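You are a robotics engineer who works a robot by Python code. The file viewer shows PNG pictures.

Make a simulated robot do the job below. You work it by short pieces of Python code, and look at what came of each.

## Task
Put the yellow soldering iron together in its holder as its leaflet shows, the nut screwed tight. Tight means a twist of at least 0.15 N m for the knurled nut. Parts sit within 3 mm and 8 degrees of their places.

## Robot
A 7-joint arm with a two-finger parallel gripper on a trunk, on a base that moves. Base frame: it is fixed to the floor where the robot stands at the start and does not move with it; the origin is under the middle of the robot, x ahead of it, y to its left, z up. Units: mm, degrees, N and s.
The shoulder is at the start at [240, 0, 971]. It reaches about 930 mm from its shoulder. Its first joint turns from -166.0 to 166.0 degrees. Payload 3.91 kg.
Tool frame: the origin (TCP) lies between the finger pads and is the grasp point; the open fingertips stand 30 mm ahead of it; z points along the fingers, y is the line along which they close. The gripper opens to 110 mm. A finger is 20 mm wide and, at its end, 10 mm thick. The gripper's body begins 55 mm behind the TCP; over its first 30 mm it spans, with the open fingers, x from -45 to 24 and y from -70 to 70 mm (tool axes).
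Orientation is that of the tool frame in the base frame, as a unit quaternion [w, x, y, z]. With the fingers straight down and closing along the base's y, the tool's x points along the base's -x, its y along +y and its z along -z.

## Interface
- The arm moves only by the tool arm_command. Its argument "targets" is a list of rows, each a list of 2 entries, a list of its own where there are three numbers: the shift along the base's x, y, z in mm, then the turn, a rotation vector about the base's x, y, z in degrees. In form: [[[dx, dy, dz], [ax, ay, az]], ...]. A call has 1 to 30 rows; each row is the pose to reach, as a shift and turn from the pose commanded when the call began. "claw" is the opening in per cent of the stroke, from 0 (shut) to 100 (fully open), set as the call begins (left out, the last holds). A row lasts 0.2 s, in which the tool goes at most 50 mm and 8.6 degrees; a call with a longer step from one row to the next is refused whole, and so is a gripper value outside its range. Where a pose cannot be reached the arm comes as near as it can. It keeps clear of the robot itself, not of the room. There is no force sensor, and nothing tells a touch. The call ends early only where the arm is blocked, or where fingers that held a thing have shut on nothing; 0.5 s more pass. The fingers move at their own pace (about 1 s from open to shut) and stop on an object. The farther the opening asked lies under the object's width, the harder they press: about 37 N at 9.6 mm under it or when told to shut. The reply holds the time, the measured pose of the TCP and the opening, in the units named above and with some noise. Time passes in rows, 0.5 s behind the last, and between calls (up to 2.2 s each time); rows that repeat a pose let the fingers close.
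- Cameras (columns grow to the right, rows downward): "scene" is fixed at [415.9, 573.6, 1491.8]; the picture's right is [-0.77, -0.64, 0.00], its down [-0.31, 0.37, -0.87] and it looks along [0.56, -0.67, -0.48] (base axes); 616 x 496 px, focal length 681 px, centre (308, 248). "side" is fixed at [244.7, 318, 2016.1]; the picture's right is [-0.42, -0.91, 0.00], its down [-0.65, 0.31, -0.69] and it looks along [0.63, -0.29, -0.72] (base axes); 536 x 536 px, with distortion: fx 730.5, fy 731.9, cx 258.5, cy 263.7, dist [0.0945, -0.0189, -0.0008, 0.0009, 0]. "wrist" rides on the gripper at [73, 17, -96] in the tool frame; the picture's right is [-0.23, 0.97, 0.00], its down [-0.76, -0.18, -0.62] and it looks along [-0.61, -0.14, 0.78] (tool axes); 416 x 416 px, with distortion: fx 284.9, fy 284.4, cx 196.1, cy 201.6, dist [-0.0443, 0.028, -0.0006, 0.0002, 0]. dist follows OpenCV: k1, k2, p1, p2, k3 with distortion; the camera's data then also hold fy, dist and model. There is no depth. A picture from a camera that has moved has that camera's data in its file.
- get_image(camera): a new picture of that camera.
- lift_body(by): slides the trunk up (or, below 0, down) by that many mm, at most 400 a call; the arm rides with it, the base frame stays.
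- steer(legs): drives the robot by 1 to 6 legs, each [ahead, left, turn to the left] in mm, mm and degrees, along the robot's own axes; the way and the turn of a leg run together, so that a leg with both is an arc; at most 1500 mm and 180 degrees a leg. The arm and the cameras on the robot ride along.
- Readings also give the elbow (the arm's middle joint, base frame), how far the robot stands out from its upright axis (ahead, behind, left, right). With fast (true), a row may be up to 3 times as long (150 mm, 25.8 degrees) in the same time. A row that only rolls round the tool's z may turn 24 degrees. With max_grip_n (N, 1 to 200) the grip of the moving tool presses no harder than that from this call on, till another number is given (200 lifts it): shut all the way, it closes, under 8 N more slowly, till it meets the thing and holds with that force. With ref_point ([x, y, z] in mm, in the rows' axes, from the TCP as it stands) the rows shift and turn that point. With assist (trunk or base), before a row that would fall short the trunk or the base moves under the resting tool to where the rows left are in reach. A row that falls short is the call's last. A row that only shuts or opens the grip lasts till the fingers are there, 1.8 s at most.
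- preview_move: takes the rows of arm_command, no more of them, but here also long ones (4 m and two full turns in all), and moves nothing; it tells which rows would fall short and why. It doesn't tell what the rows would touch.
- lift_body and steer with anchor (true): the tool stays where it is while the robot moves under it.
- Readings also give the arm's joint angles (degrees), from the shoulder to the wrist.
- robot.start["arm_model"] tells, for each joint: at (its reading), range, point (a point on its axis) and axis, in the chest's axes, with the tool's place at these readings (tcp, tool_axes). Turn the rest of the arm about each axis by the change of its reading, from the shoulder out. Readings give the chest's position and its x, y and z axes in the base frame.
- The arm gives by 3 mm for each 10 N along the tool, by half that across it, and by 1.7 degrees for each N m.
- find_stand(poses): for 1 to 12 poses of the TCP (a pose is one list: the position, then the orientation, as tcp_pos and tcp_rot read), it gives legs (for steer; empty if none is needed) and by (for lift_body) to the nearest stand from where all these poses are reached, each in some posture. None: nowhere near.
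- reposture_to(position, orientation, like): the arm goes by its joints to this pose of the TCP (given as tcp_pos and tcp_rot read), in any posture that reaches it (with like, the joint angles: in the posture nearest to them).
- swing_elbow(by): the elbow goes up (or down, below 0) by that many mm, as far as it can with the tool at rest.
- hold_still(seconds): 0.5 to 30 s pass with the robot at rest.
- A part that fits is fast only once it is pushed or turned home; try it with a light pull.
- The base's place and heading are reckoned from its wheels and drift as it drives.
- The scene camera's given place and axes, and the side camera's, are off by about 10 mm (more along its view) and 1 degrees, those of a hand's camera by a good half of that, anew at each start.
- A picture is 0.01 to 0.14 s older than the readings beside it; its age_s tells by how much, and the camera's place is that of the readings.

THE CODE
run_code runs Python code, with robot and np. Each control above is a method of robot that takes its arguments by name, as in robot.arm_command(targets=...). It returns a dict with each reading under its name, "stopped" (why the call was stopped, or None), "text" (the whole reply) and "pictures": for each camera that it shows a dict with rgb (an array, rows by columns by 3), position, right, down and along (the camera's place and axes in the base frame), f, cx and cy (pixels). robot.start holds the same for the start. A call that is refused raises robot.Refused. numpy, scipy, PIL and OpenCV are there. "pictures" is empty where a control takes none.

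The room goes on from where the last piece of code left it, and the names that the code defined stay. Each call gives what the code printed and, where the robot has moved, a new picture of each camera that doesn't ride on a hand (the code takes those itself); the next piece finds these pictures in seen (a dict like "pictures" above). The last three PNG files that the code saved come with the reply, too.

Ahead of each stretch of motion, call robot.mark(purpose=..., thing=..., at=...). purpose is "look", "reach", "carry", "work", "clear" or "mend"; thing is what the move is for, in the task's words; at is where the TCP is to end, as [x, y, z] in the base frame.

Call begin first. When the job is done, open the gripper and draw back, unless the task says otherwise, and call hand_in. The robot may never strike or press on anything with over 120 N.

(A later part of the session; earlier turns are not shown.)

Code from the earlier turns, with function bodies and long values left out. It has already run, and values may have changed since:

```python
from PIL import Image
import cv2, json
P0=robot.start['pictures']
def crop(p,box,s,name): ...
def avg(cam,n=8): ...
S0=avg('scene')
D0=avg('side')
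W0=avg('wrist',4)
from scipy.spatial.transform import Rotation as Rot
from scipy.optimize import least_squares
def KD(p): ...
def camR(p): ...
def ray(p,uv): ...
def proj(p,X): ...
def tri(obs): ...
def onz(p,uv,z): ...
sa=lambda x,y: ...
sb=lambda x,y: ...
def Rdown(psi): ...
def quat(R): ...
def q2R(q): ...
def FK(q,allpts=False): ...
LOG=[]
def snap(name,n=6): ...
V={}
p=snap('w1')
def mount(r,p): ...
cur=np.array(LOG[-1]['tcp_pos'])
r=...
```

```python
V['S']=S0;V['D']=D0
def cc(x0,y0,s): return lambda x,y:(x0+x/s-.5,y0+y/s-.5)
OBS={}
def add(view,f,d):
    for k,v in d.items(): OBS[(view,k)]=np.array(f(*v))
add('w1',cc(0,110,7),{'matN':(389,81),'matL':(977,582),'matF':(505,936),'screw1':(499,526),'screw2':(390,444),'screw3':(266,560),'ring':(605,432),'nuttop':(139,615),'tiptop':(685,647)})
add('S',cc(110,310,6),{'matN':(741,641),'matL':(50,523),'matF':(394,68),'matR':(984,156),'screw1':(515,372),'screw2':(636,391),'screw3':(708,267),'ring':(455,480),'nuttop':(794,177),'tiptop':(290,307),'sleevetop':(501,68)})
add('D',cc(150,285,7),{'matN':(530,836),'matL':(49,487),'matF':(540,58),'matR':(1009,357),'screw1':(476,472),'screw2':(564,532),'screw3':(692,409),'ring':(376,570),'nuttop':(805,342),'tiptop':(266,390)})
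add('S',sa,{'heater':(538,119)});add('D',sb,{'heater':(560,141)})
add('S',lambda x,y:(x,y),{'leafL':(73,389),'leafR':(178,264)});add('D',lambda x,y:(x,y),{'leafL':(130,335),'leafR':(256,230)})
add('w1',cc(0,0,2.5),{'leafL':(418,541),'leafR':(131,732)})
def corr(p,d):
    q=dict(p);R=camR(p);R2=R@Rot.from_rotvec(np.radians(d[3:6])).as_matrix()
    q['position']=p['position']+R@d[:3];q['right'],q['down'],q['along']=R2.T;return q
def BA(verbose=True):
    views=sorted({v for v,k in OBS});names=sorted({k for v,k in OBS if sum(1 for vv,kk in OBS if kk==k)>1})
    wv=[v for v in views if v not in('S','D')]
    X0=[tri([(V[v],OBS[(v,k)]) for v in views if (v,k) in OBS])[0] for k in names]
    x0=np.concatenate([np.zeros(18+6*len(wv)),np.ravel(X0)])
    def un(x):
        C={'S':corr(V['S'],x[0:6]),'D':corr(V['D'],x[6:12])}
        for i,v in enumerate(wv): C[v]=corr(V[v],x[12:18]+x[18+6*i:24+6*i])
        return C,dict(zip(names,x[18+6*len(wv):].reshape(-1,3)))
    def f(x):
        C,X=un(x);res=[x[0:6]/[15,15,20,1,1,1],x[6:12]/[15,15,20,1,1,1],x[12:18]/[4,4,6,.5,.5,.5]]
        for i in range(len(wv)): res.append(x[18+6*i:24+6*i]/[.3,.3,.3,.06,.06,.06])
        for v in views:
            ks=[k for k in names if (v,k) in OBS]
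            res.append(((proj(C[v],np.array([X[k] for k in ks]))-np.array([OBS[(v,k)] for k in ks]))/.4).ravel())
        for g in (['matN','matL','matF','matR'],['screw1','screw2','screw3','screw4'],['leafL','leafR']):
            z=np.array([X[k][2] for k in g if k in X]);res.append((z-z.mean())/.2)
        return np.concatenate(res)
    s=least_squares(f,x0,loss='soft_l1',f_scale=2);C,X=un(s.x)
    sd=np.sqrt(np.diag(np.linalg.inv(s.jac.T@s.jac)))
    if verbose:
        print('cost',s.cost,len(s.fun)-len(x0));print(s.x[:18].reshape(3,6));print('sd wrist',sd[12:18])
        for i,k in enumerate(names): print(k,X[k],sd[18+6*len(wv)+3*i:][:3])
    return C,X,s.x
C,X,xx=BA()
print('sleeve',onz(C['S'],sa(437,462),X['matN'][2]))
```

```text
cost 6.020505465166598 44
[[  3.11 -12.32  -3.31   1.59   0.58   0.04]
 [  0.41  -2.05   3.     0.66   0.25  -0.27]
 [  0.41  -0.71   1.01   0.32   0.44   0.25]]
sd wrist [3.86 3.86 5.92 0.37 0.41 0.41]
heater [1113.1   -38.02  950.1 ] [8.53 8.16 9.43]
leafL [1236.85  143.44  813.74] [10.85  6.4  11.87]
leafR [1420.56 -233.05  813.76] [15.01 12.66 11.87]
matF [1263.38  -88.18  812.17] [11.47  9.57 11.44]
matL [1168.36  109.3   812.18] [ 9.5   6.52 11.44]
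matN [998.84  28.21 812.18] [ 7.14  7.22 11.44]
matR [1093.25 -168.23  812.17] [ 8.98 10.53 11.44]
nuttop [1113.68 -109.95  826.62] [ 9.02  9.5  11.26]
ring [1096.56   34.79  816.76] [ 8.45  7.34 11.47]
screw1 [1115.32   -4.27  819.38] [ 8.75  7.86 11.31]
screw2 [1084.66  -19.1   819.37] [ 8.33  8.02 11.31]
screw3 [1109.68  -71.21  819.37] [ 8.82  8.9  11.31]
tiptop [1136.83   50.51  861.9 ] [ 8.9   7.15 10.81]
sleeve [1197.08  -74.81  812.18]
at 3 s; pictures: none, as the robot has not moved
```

```python
CMD={'p':np.array([949.2,269.6,1158.6]),'psi':-0.65}
def yaw(R): return np.degrees(np.arctan2(R[1,1],R[0,1]))-90
def rows_for(way,v=38,w=7.5,nmin=1):
    """way: list of (pos,psi) from CMD; eased, evenly timed rows"""
    P=[np.r_[CMD['p'],CMD['psi']]]+[np.r_[np.array(p,float),s] for p,s in way]
    L=[max(np.linalg.norm((b-a)[:3])/v,abs((b-a)[3])/w,1e-6) for a,b in zip(P,P[1:])]
    cum=np.r_[0,np.cumsum(L)];n=max(nmin,int(np.ceil(cum[-1]))+(1 if cum[-1]>2 else 0))
    wts=np.ones(n)
    if cum[-1]>2: wts[0]=.6;wts[-1]=.45
    ts=np.cumsum(wts)/wts.sum()*cum[-1]
    Q=np.array([np.interp(ts,cum,np.array(P)[:,j]) for j in range(4)]).T-P[0]
    return [[[float(a) for a in q[:3]],[0.,0.,float(q[3])]] for q in Q]
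def report(r):
    R=q2R(r['tcp_rot'])
    print('t',r['time_s'],'stopped',r['stopped'],'tcp',r['tcp_pos'],'err',np.array(r['tcp_pos'])-CMD['p'],'yawerr %.2f'%((yaw(R)-CMD['psi']+180)%360-180),'tilt',np.degrees(R[:2,2]),'grip',r['grip_width'],'q',r['joint angles'],'trunk',r['trunk travel left (down, up)'])
def go(way,v=38,w=7.5,nmin=1,**kw):
    rows=rows_for(way,v,w,nmin)
    r=robot.arm_command(targets=rows,**kw)
    CMD['p']=np.array(way[-1][0],float);CMD['psi']=float(way[-1][1]);r['cmd']=(CMD['p'].copy(),CMD['psi']);LOG.append(r)
    report(r)
    if r['stopped']: print(r['text'])
    return r
def look(name,n=6):
    p=snap(name,n);p['cmd']=(CMD['p'].copy(),CMD['psi']);p['read']=(np.array(LOG[-1]['tcp_pos']),q2R(LOG[-1]['tcp_rot']));return p
way=[([1055,95,1060],-62)]
pr=robot.preview_move(targets=rows_for(way+[([1090,50,985],-85),([1097,35,843],-85)]));print(pr['text'])
if 'every row' in pr['text']:
    robot.mark(purpose='reach',thing='red ring',at=[1097,35,843])
    r=go(way,claw=52);print(r['text'],r['pictures'].keys())
    p=look('w2');crop(p,(0,0,416,416),2.5,'c.png')
```

```text
every row is in reach
t 5.4 stopped None tcp [1055.8, 95.3, 1061.3] err [0.8 0.3 1.3] yawerr -0.01 tilt [ 0.04 -0.16] grip 56.7 q [61.9, 116.5, -62.8, 104.8, -56.2, 106.5, -64.3] trunk [-486.0, 197.0]
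time_s: 5.4
tcp_pos: [1055.8, 95.3, 1061.3]
tcp_rot: [0.001, 0.515, 0.857, -0.001]
grip_width: 56.7
joint angles: [61.9, 116.5, -62.8, 104.8, -56.2, 106.5, -64.3]
elbow: [830.7, -160.9, 1142.7]
joints allow a turn about the tool's z of: [240.0, -110.0]
trunk travel left (down, up): [-486.0, 197.0]
robot x, y, heading: [414.8, 108.5, -0.7]
stands out: [698.0, 340.0, 340.0, 340.0]
chest position: [558.1, 106.3, 970.7]
chest axes: [[0.9999, -0.0111, 0.0], [0.0111, 0.9999, -0.0001], [0.0, 0.0001, 1.0]] dict_keys([])
at 5 s; pictures: scene, side, c.png
```

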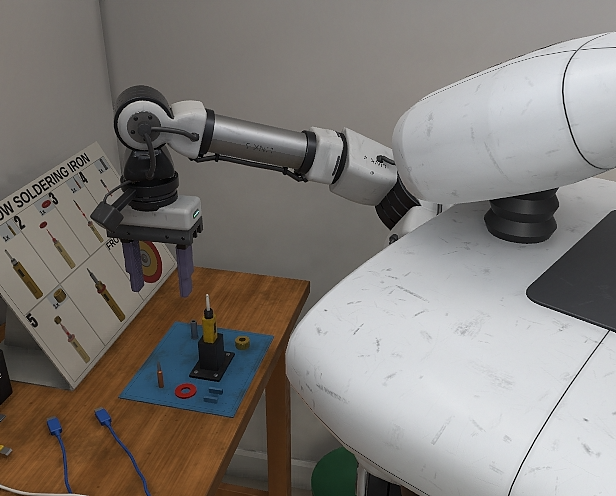

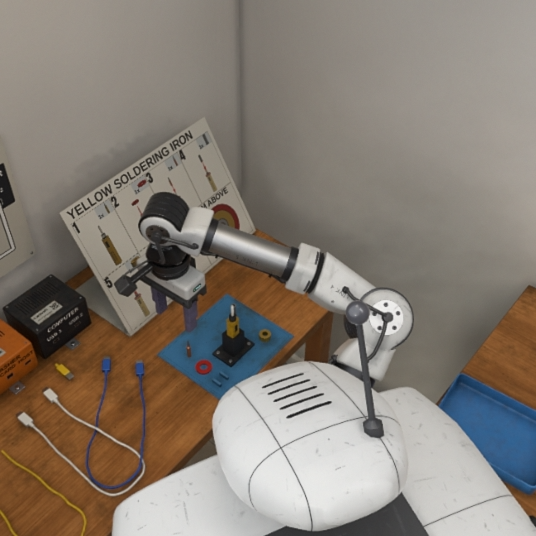

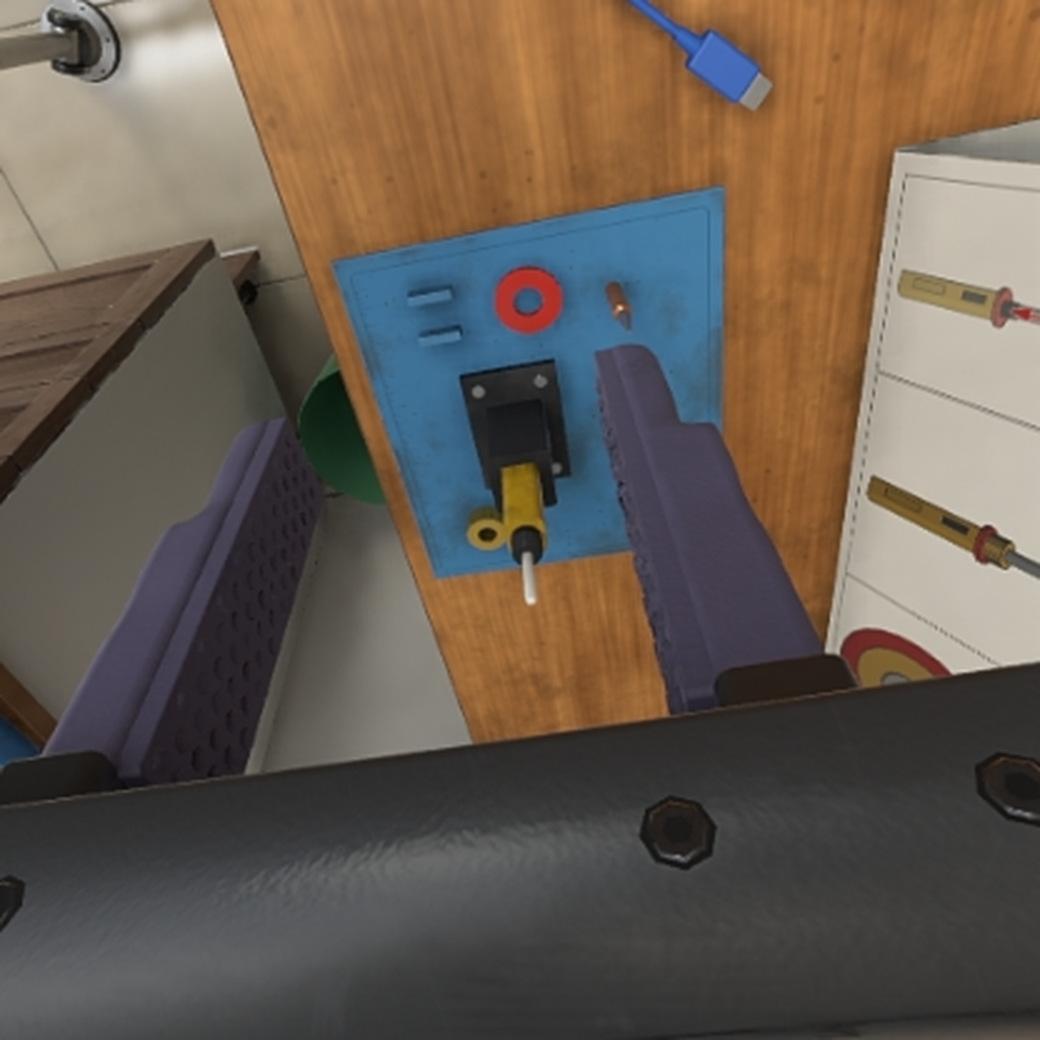

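```python
V['S2']=avg('scene',4);V['D2']=avg('side',4)
crop(V['w2'],(125,65,300,250),6,'a.png')
crop(V['w2'],(330,80,416,290),5,'b.png')
crop(V['S2'],(80,150,240,330),6,'c.png')
```

```text
at 5 s; pictures: a.png, b.png, c.png
```

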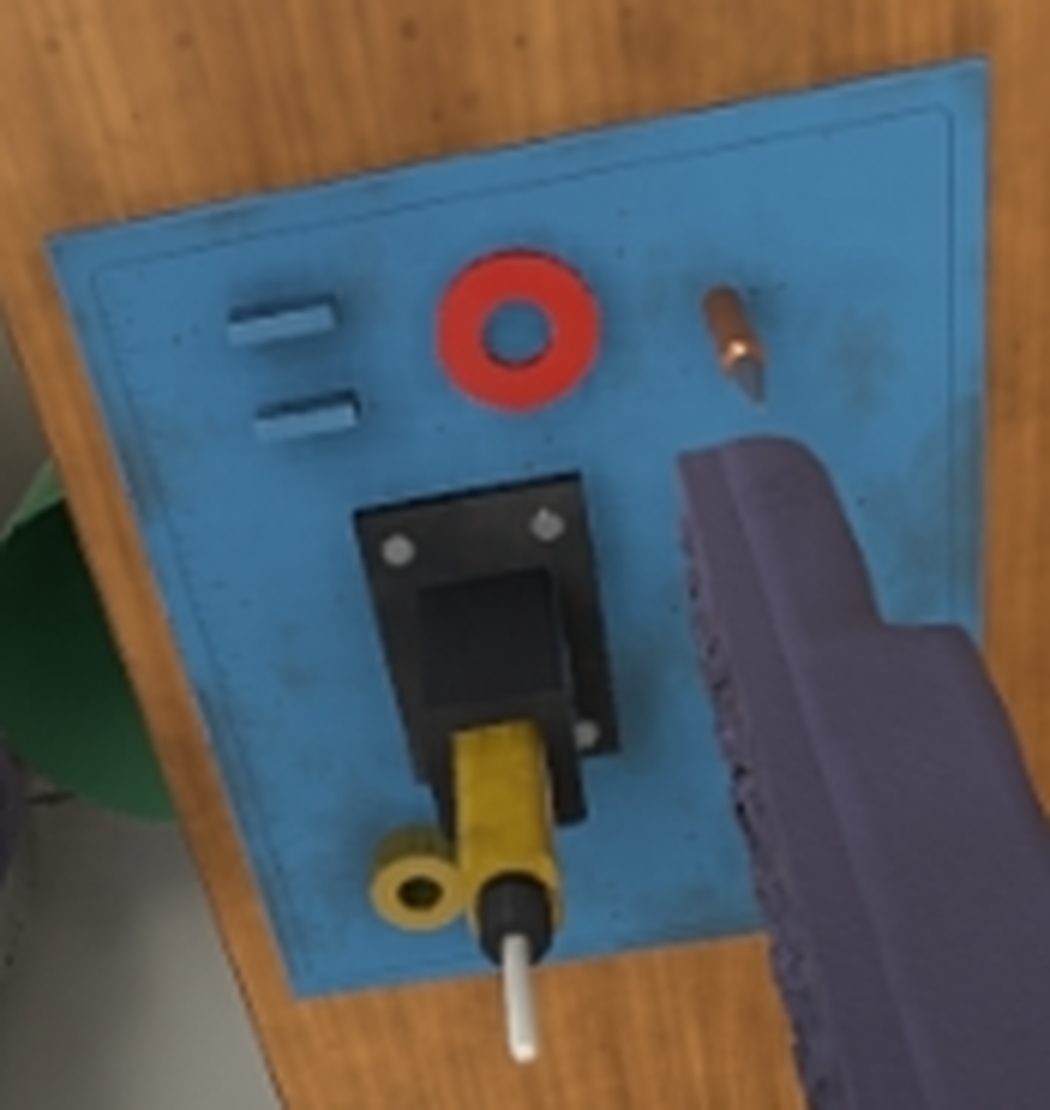

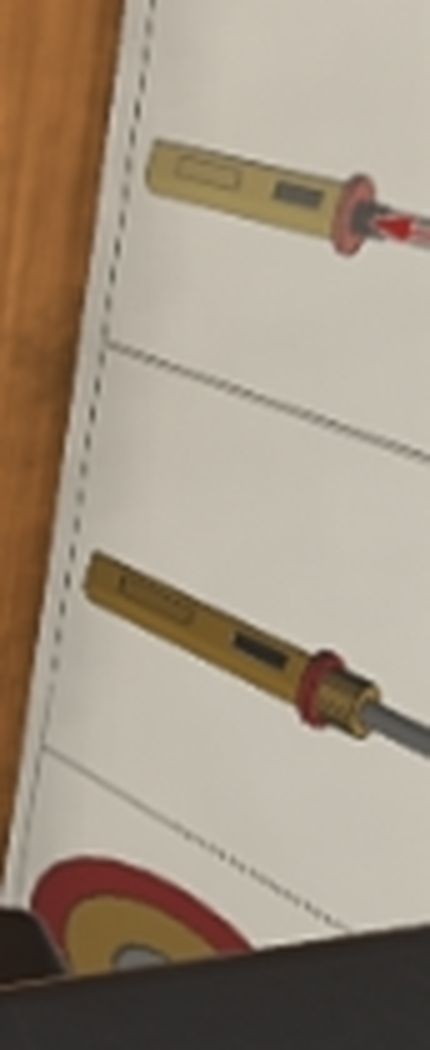

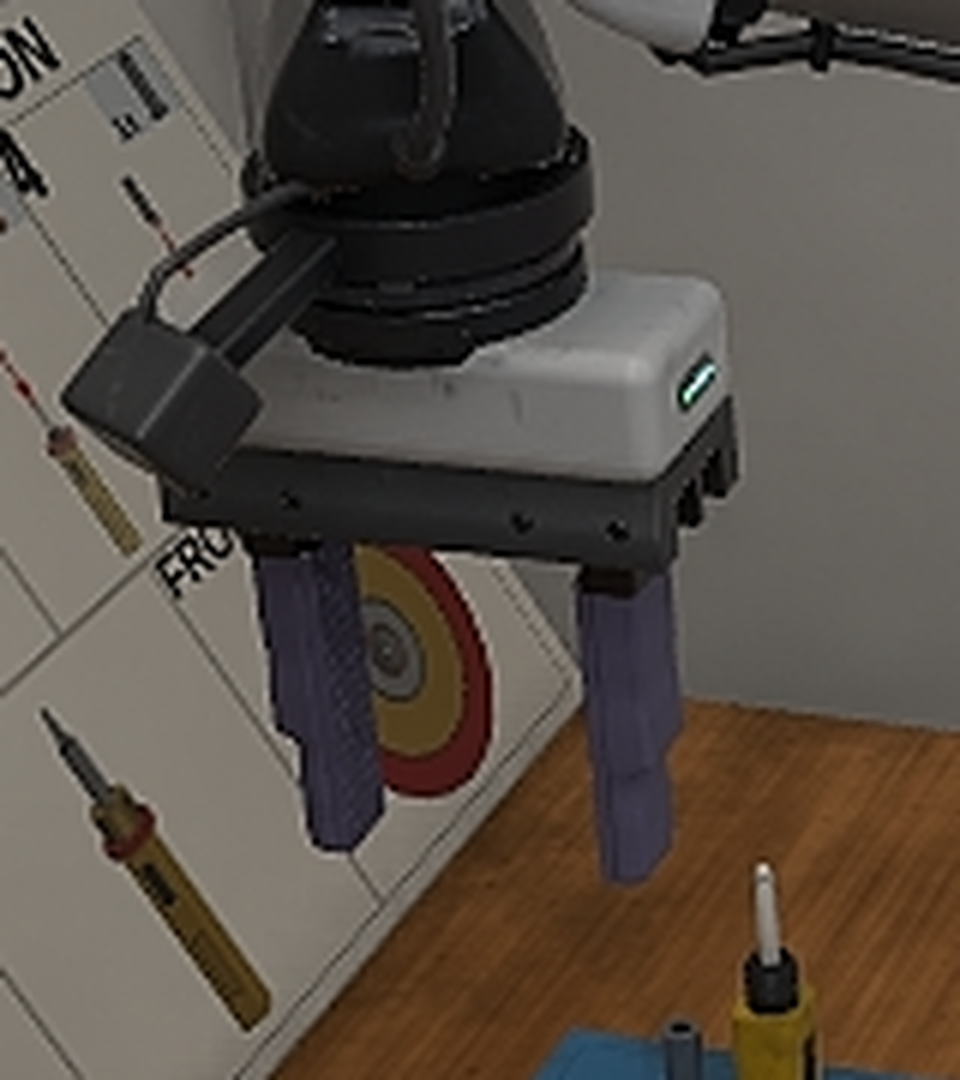

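```python
add('w2',cc(125,65,6),{'matN':(46,241),'matL':(988,58),'matR':(298,1001),'screw1':(547,525),'screw2':(398,550),'screw4':(584,734),'ring':(518,332),'nuttop':(420,891),'tiptop':(761,402),'heater':(524,1050)})
add('w2',cc(0,0,2.5),{'leafL':(895,150)})
C,X,xx=BA()
print('sleeve',onz(C['S'],sa(437,462),X['matN'][2]))
f=cc(125,65,6)
print('ringOD',np.linalg.norm(onz(C['w2'],f(436,334),X['ring'][2])-onz(C['w2'],f(601,328),X['ring'][2])),'ID',np.linalg.norm(onz(C['w2'],f(482,334),X['ring'][2])-onz(C['w2'],f(554,332),X['ring'][2])))
print(mount(LOG[-1],V['w2']))
```

```text
cost 9.514554031233887 64
[[  0.5  -11.04  -2.     1.54   0.45  -0.05]
 [ -2.32  -3.12   7.6    0.58   0.14  -0.44]
 [  3.95   0.72   3.24   0.51   0.55   0.2 ]]
sd wrist [2.79 3.19 4.28 0.22 0.3  0.34]
heater [1114.73  -32.95  948.76] [3.18 2.96 5.98]
leafL [1237.79  148.27  812.47] [4.03 2.81 6.93]
leafR [1421.82 -226.45  812.48] [6.83 5.65 6.93]
matF [1265.91  -83.34  809.95] [4.62 3.73 6.74]
matL [1171.04  113.47  809.95] [3.29 2.37 6.74]
matN [1001.64   31.85  809.97] [1.75 1.73 6.73]
matR [1096.72 -164.3   809.95] [3.24 3.74 6.74]
nuttop [1116.29 -105.27  824.77] [3.2  3.33 6.77]
ring [1099.06   39.1   814.77] [2.68 2.18 6.8 ]
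screw1 [1117.85   -0.3   817.42] [2.91 2.48 6.76]
screw2 [1087.38  -15.04  817.4 ] [2.65 2.44 6.75]
screw3 [1112.36  -66.85  817.41] [3.09 2.96 6.76]
tiptop [1138.73   55.12  860.44] [3.16 2.38 6.59]
sleeve [1199.89  -70.39  809.97]
ringOD 34.16843930946383 ID 14.920099274530251
(array([ 73.86,  17.93, -95.42]), array([[-0.23, -0.76, -0.61],
       [ 0.97, -0.18, -0.14],
       [-0.  , -0.62,  0.78]]))
at 5 s; pictures: none, as the robot has not moved
```

```python
p=snap('tmp',2);print(p['position'],V['w2']['position'],camR(p)-camR(V['w2']))
R=Rdown(CMD['psi']);print(R.T@(p['position']-CMD['p']))
with np.printoptions(precision=4): print(R.T@camR(p)); print(mount(robot.start,P0['wrist'])[1]); print(mount(LOG[0],V['w1'])[1]);print(mount(LOG[1],V['w2'])[1])
def tile(items,name,cols=2):
    ims=[Image.fromarray(p['rgb'] if isinstance(p,dict) else p).crop(b).resize((int((b[2]-b[0])*s),int((b[3]-b[1])*s)),Image.BICUBIC) for p,b,s in items]
    w=max(i.width for i in ims);h=max(i.height for i in ims);rows=(len(ims)+cols-1)//cols
    o=Image.new('RGB',(w*cols,h*rows))
    for k,i in enumerate(ims): o.paste(i,((k%cols)*w,(k//cols)*h))
    o.save(name)
def bright(p,g=1.6): return np.clip(p['rgb'].astype(float)*g,0,255).astype(np.uint8)
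tile([(bright(W0,1.2),(40,168,95,223),10),(bright(W0,1.2),(280,118,335,173),10),(bright(V['w2']),(85,160,140,215),10),(bright(V['w2']),(220,130,275,185),10)],'a.png')
```

```text
[1036.9  169.2 1156.5] [1036.9  169.2 1156.5] [[ 0.  0. -0.]
 [ 0.  0.  0.]
 [-0. -0.  0.]]
[ 74.01  18.85 -96.5 ]
[[-0.2278 -0.7583 -0.6109]
 [ 0.9737 -0.1791 -0.1408]
 [-0.0026 -0.6269  0.7791]]
[[-0.2273 -0.762  -0.6064]
 [ 0.9738 -0.1769 -0.1428]
 [ 0.0015 -0.6229  0.7823]]
[[-0.2264 -0.7619 -0.6069]
 [ 0.974  -0.1762 -0.1421]
 [ 0.0013 -0.6233  0.782 ]]
[[-0.2277 -0.76   -0.6088]
 [ 0.9737 -0.1794 -0.1402]
 [-0.0027 -0.6247  0.7809]]
at 5 s; pictures: a.png
```

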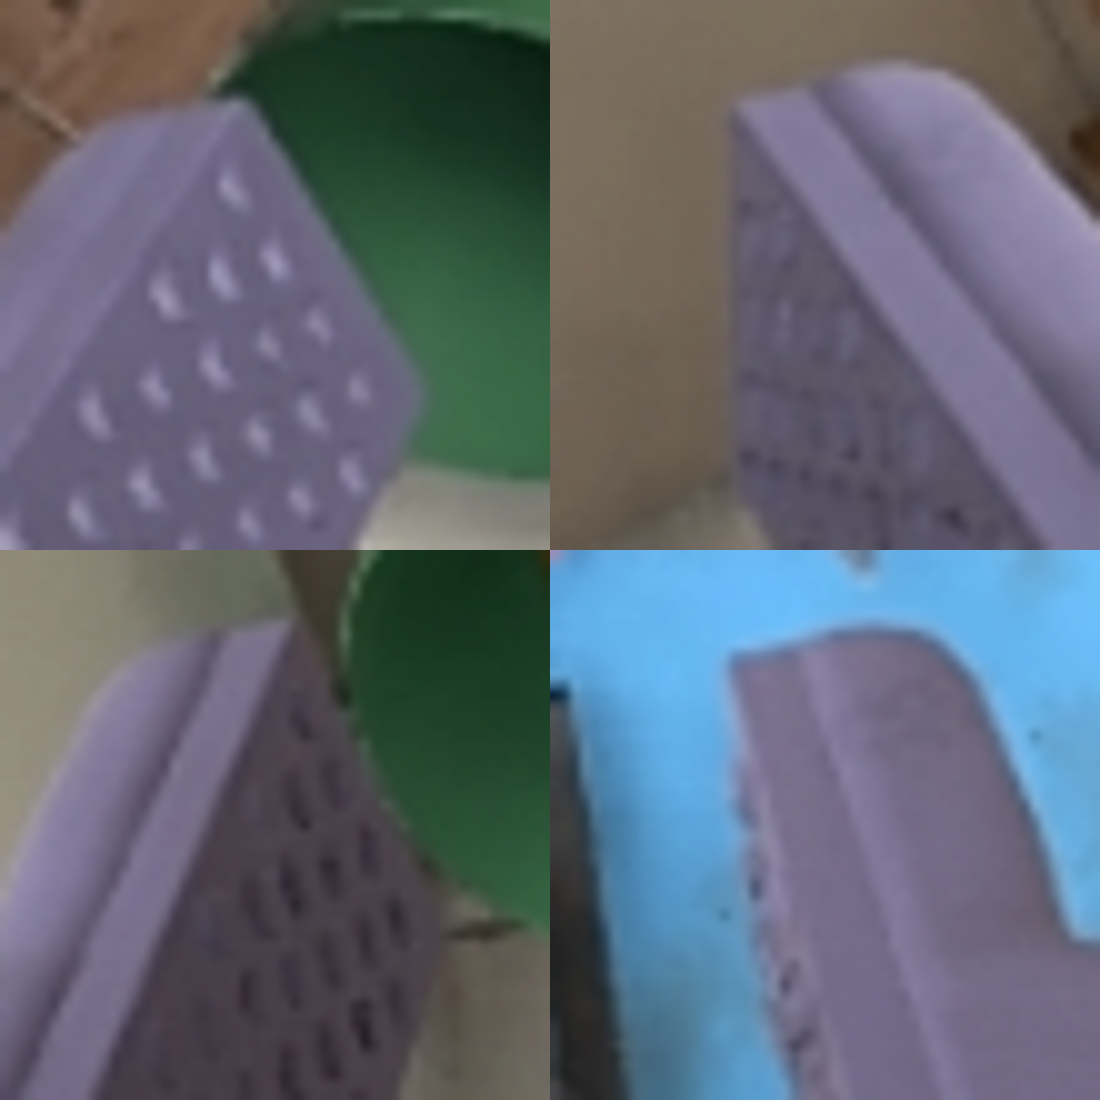

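```python
MP=np.array([73.0,17.1,-95.8])
az=np.arctan2(0.2272,0.9738);el=np.arcsin(0.6235)
r_=np.array([-np.sin(az),np.cos(az),0]);a_=np.array([-np.sin(el)*np.cos(az),-np.sin(el)*np.sin(az),np.cos(el)]);MR=np.array([r_,np.cross(a_,r_),a_]).T
TOOLCAM=dict(W0);TOOLCAM['position']=MP;TOOLCAM['right'],TOOLCAM['down'],TOOLCAM['along']=MR.T
def tcp_of(p):
    R=camR(p)@MR.T;return p['position']-R@MP,R
FO=[] # (sx,sy,width,uv)
f=cc(40,168,10);FO+=[(1,-1,109.8,f(243,95)),(-1,-1,109.8,f(429,392))]
f=cc(280-55,118,10);FO+=[(1,1,109.8,f(732,102)),(-1,1,109.8,f(735,495))]
f=cc(85,160-55,10);FO+=[(1,-1,57,f(297,617)),(-1,-1,57,f(452,920))]
f=cc(220-55,130-55,10);FO+=[(1,1,57,f(726,659))]
LEVEL=[['matN','matL','matF','matR'],['screw1','screw2','screw3','screw4'],['leafL','leafR']]
def BA(verbose=True,ps=.4,rs=.1):
    views=sorted({v for v,k in OBS});names=sorted({k for v,k in OBS if sum(1 for vv,kk in OBS if kk==k)>1})
    wv=[v for v in views if v not in('S','D')]
    X0=[tri([(V[v],OBS[(v,k)]) for v in views if (v,k) in OBS])[0] for k in names]
    n0=20+6*len(wv)
    x0=np.concatenate([np.zeros(n0),np.ravel(X0)])
    def un(x):
        C={'S':corr(V['S'],x[0:6]),'D':corr(V['D'],x[6:12]),'T':corr(TOOLCAM,x[12:18])}
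        for i,v in enumerate(wv): C[v]=corr(V[v],x[12:18]+x[20+6*i:26+6*i])
        return C,dict(zip(names,x[n0:].reshape(-1,3)))
    def ff(C,x): return proj(C['T'],np.array([[sx*(9.5+x[18]),sy*(w/2+x[19]),30] for sx,sy,w,uv in FO]))-np.array([o[3] for o in FO])
    def f(x):
        C,X=un(x);res=[x[0:6]/[15,15,20,1,1,1],x[6:12]/[15,15,20,1,1,1],x[12:18]/[4,4,6,.5,.5,.5],x[18:20]/[1,.3],ff(C,x).ravel()/.4]
        for i in range(len(wv)): res.append(x[20+6*i:26+6*i]/[ps,ps,ps,rs,rs,rs])
        for v in views:
            ks=[k for k in names if (v,k) in OBS]
            res.append(((proj(C[v],np.array([X[k] for k in ks]))-np.array([OBS[(v,k)] for k in ks]))/.3).ravel())
        for g in LEVEL:
            z=np.array([X[k][2] for k in g if k in X]);res.append((z-z.mean())/.2)
        return np.concatenate(res)
    s=least_squares(f,x0,loss='soft_l1',f_scale=2);C,X=un(s.x)
    sd=np.sqrt(np.diag(np.linalg.inv(s.jac.T@s.jac)))
    if verbose:
        print('cost',s.cost,len(s.fun)-len(x0));print(s.x[:18].reshape(3,6),s.x[18:20]);print('sd wrist',sd[12:18]);print('finger res',ff(C,s.x).ravel())
        for i,v in enumerate(wv): print(v,s.x[20+6*i:26+6*i])
        for i,k in enumerate(names): print(k,X[k],sd[n0+3*i:][:3])
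    return C,X,s.x
C,X,xx=BA();print(C['T']['position'])
```

```text
cost 25.441916235031687 78
[[ 0.78 -4.08 -3.53  1.54  0.41 -0.21]
 [-2.3  -1.08  4.74  0.49  0.13 -0.62]
 [ 6.83 -4.03 10.14  0.57  0.44 -0.05]] [0.2  0.32]
sd wrist [0.45 0.41 0.65 0.17 0.17 0.11]
finger res [ 0.06 -0.36 -0.17  0.26 -0.05  0.37  0.06 -1.09  0.45 -0.32 -0.15  1.41 -0.16  0.04]
w1 [-0.03 -0.07  0.01  0.02  0.    0.02]
w2 [ 0.06  0.03 -0.04  0.02  0.02  0.01]
heater [1118.02  -34.26  938.26] [1.04 1.7  1.64]
leafL [1240.87  148.92  800.81] [1.92 1.15 2.42]
leafR [1427.54 -228.76  800.83] [3.1  3.19 2.43]
matF [1269.86  -84.62  798.47] [2.05 2.1  2.1 ]
matL [1173.71  113.69  798.45] [1.48 1.1  2.1 ]
matN [1003.28   30.83  798.51] [1.   1.23 2.09]
matR [1099.66 -166.8   798.47] [1.46 2.36 2.1 ]
nuttop [1119.26 -107.16  813.46] [1.44 2.09 2.27]
ring [1101.5    38.43  803.27] [1.21 1.32 2.19]
screw1 [1120.51   -1.23  805.99] [1.3  1.51 2.15]
screw2 [1089.88  -16.22  805.97] [1.2  1.54 2.15]
screw3 [1115.24  -68.49  805.98] [1.4  1.84 2.16]
tiptop [1141.66   54.67  849.11] [1.25 1.25 2.05]
[ 68.36  23.03 -85.36]
at 5 s; pictures: none, as the robot has not moved
```

```python
robot.mark(purpose='reach',thing='red ring',at=[1101,38,830])
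r=go([([1090,55,985],-80),([1101,40,905],-85)])
p=look('w3');print(tcp_of(p)[0]);crop(p,(0,0,416,416),2.5,'c.png')
```

```text
t 7.1 stopped None tcp [1102.2, 41.4, 907.6] err [1.2 1.4 2.6] yawerr 0.11 tilt [-0.07 -0.25] grip 56.7 q [65.6, 108.1, -81.0, 110.2, -70.1, 92.0, -49.4] trunk [-486.0, 197.0]
[1101.47   40.48  906.68]
at 7 s; pictures: scene, side, c.png
```

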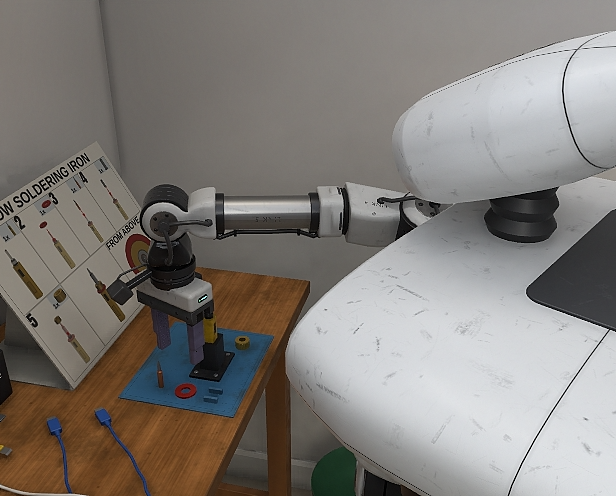

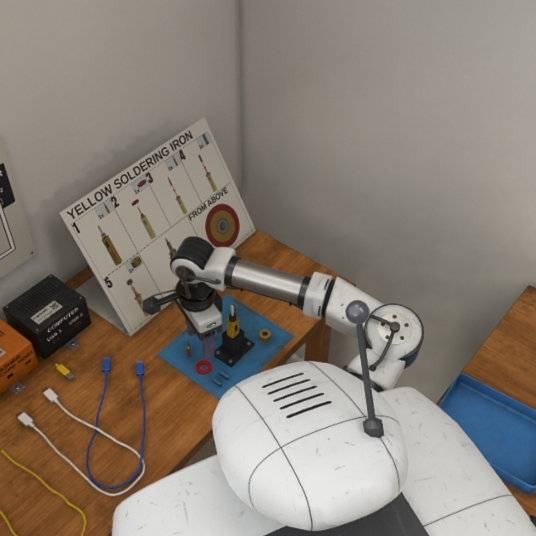

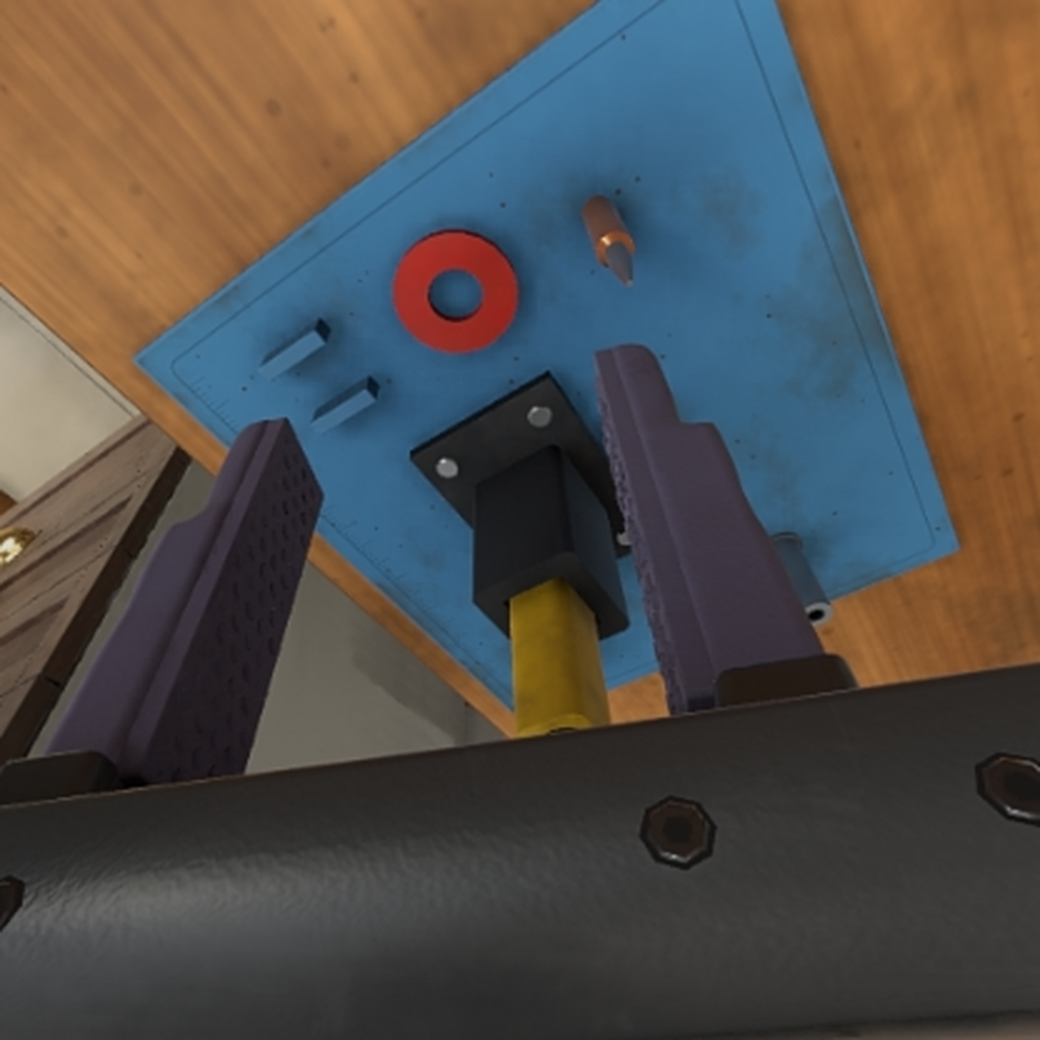

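```python
V['S3']=avg('scene',4);V['D3']=avg('side',4)
crop(bright(V['w3'],1.3),(145,65,270,200),8,'a.png')
tile([(bright(V['w3'],1.3),(40,120,90,170),10),(bright(V['w3'],1.3),(350,190,400,240),10),(bright(V['w3'],1.5),(295,205,345,255),10),(bright(V['S3'],1.5),(150,310,250,410),5)],'b.png')
```

```text
at 7 s; pictures: a.png, b.png
```

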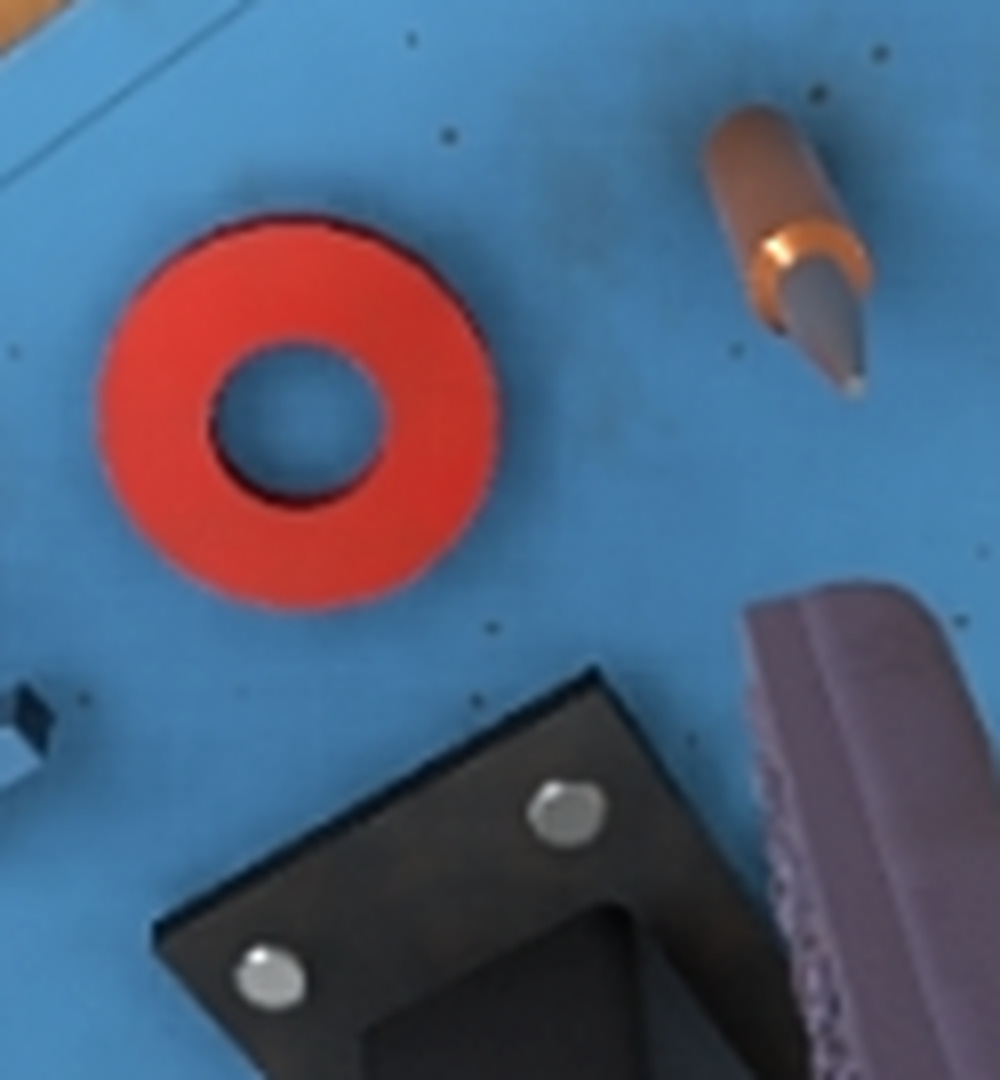

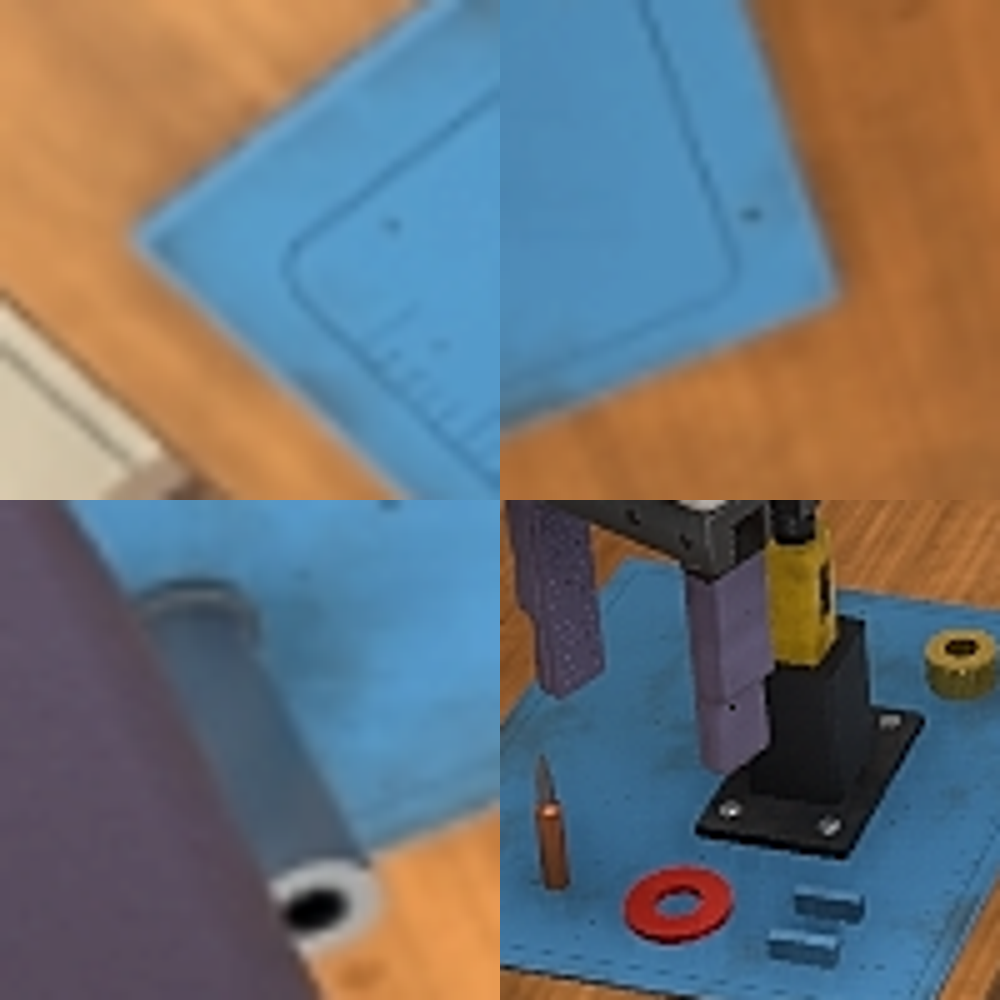

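```python
add('w3',cc(145,65,8),{'screw1':(568,816),'screw2':(271,979),'ring':(298,426),'tiptop':(851,383)})
add('w3',cc(40,120,10),{'matN':(129,238)});add('w3',cc(300,190,10),{'matF':(842,298)});add('w3',cc(295,155,10),{'sleevetop':(316,909)})
C,X,xx=BA();print(C['T']['position'])
def overlay(p,cam,box,s,polys,g=1.3,col=(0,255,0)):
    im=Image.fromarray(bright(p,g)).crop(box).resize((int((box[2]-box[0])*s),int((box[3]-box[1])*s)),Image.BICUBIC);im=np.array(im)
    for P in polys:
        uv=(proj(cam,np.array(P))+.5-box[:2])*s-.5
        cv2.polylines(im,[np.round(uv*16).astype(np.int32)],False,col,1,cv2.LINE_AA,4)
    return im
def fingers(w,t=np.zeros(3),R=np.eye(3)):
    out=[]
    for s in(-1,1):
        a,b=s*w/2,s*(w/2+10)
        out.append([[10,a,30],[-10,a,30],[-10,b,30],[10,b,30],[10,a,30]])
        for x in(-10,10): out.append([[x,a,30],[x,a,-45]])
    return [np.array(o,float)@R.T+t for o in out]
t,R=tcp_of(V['w3'])
a=overlay(V['S3'],C['S'],(140,300,220,380),7,fingers(57,t,R),1.5)
t,R=tcp_of(V['w2'])
b=overlay(V['S2'],C['S'],(120,230,200,310),7,fingers(57,t,R),1.5)
Image.fromarray(np.hstack([a,b])).save('a.png')
Image.fromarray(overlay(V['w3'],C['T'],(0,100,416,360),3,fingers(57)+[np.array([[24,y,-55] for y in range(-40,60,5)])])).save('b.png')
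```

```text
cost 30.65875460715652 91
[[ 0.52 -3.89 -0.21  1.57  0.42 -0.16]
 [-2.45  0.27  8.97  0.54  0.14 -0.57]
 [ 6.93 -4.17  9.83  0.49  0.4  -0.  ]] [0.22 0.43]
sd wrist [0.35 0.34 0.66 0.14 0.13 0.1 ]
finger res [ 0.15 -0.25 -0.04  0.31 -0.1   0.29  0.04 -1.18  0.38 -0.22 -0.18  1.45 -0.1  -0.01]
w1 [-0.19 -0.05  0.05  0.05 -0.03 -0.  ]
w2 [-0.23  0.13 -0.15  0.02 -0.06 -0.01]
w3 [ 0.23 -0.31 -0.07  0.01  0.06  0.09]
heater [1117.    -33.91  939.46] [0.69 1.16 1.26]
leafL [1239.12  148.46  803.12] [1.15 0.81 1.6 ]
leafR [1424.96 -227.74  803.16] [2.14 2.18 1.62]
matF [1268.01  -83.68  800.74] [1.13 1.27 1.08]
matL [1172.31  113.51  800.75] [0.76 0.71 1.08]
matN [1002.45   31.35  800.85] [0.65 0.66 1.04]
matR [1098.31 -165.6   800.78] [0.93 1.3  1.08]
nuttop [1117.89 -106.26  815.69] [0.89 1.25 1.39]
ring [1100.53   38.62  805.23] [0.53 0.73 1.2 ]
screw1 [1119.53   -1.12  808.  ] [0.58 0.83 1.15]
screw2 [1088.82  -15.8   808.  ] [0.58 0.84 1.14]
screw3 [1114.09  -67.9   808.  ] [0.81 1.05 1.16]
sleevetop [1201.76  -71.69  834.73] [1.04 1.63 1.53]
tiptop [1140.14   54.77  851.4 ] [0.52 0.75 1.29]
[ 68.63  23.2  -85.52]
at 7 s; pictures: a.png, b.png
```

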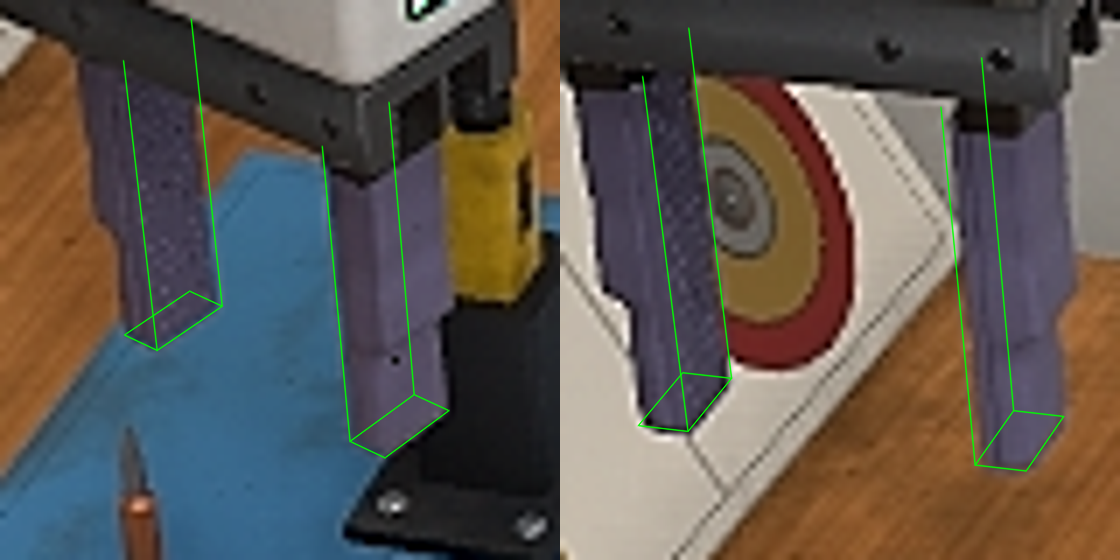

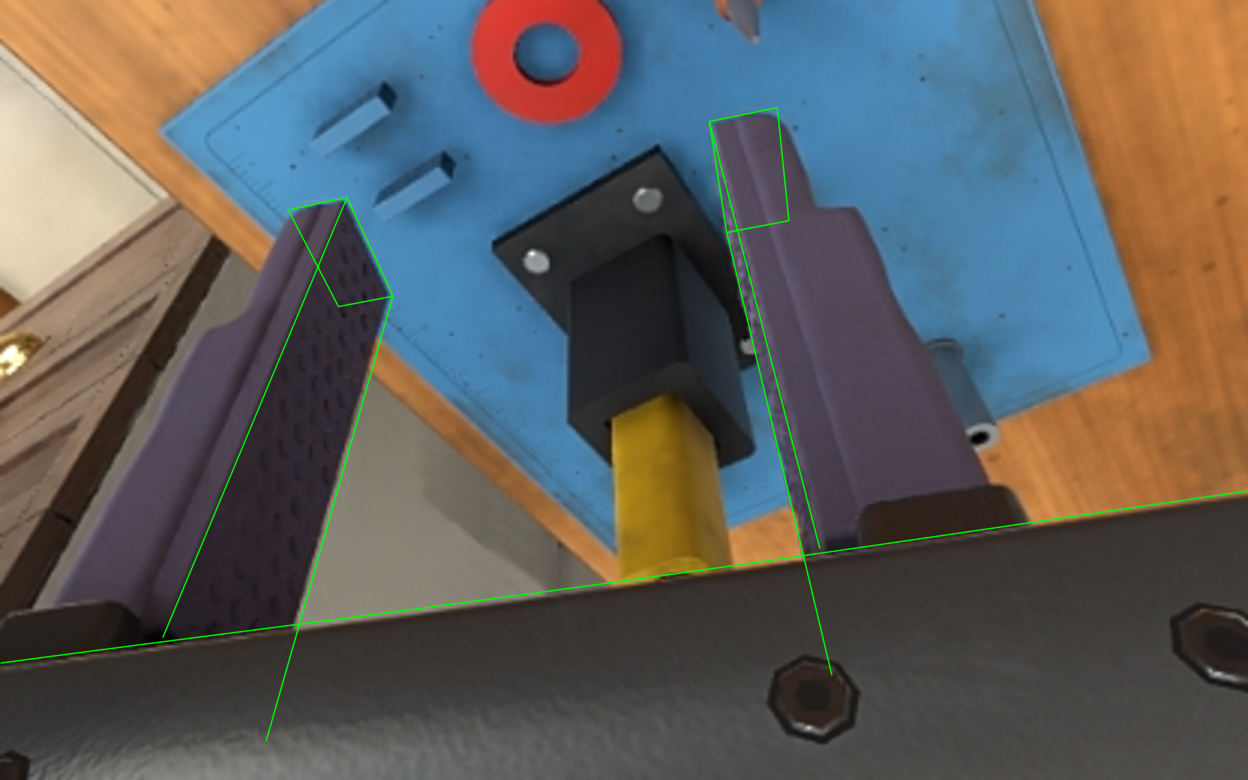

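```python
f=cc(0,0,2.5)
for uv in ((314,330),(324,345),(366,386),(376,401)): print(onz(C['w3'],f(*uv),808)-X['ring'])
r=go([([1100.3,38.5,885],-103),([1100,38.2,848],-103)],v=25,claw=41)
p=look('w4');print(tcp_of(p)[0]);crop(bright(p,1.3),(0,0,416,416),2.5,'c.png')
```

```text
[-39.99  -3.07   2.77]
[-38.5   -7.83   2.77]
[-29.99 -22.14   2.77]
[-28.27 -27.43   2.77]
t 8.7 stopped None tcp [1101.6, 38.9, 850.6] err [1.6 0.7 2.6] yawerr 0.02 tilt [-0.02 -0.16] grip 45.0 q [65.8, 106.4, -88.0, 113.1, -74.2, 85.6, -30.6] trunk [-486.0, 197.0]
[1101.08   38.56  850.03]
at 9 s; pictures: scene, side, c.png
```

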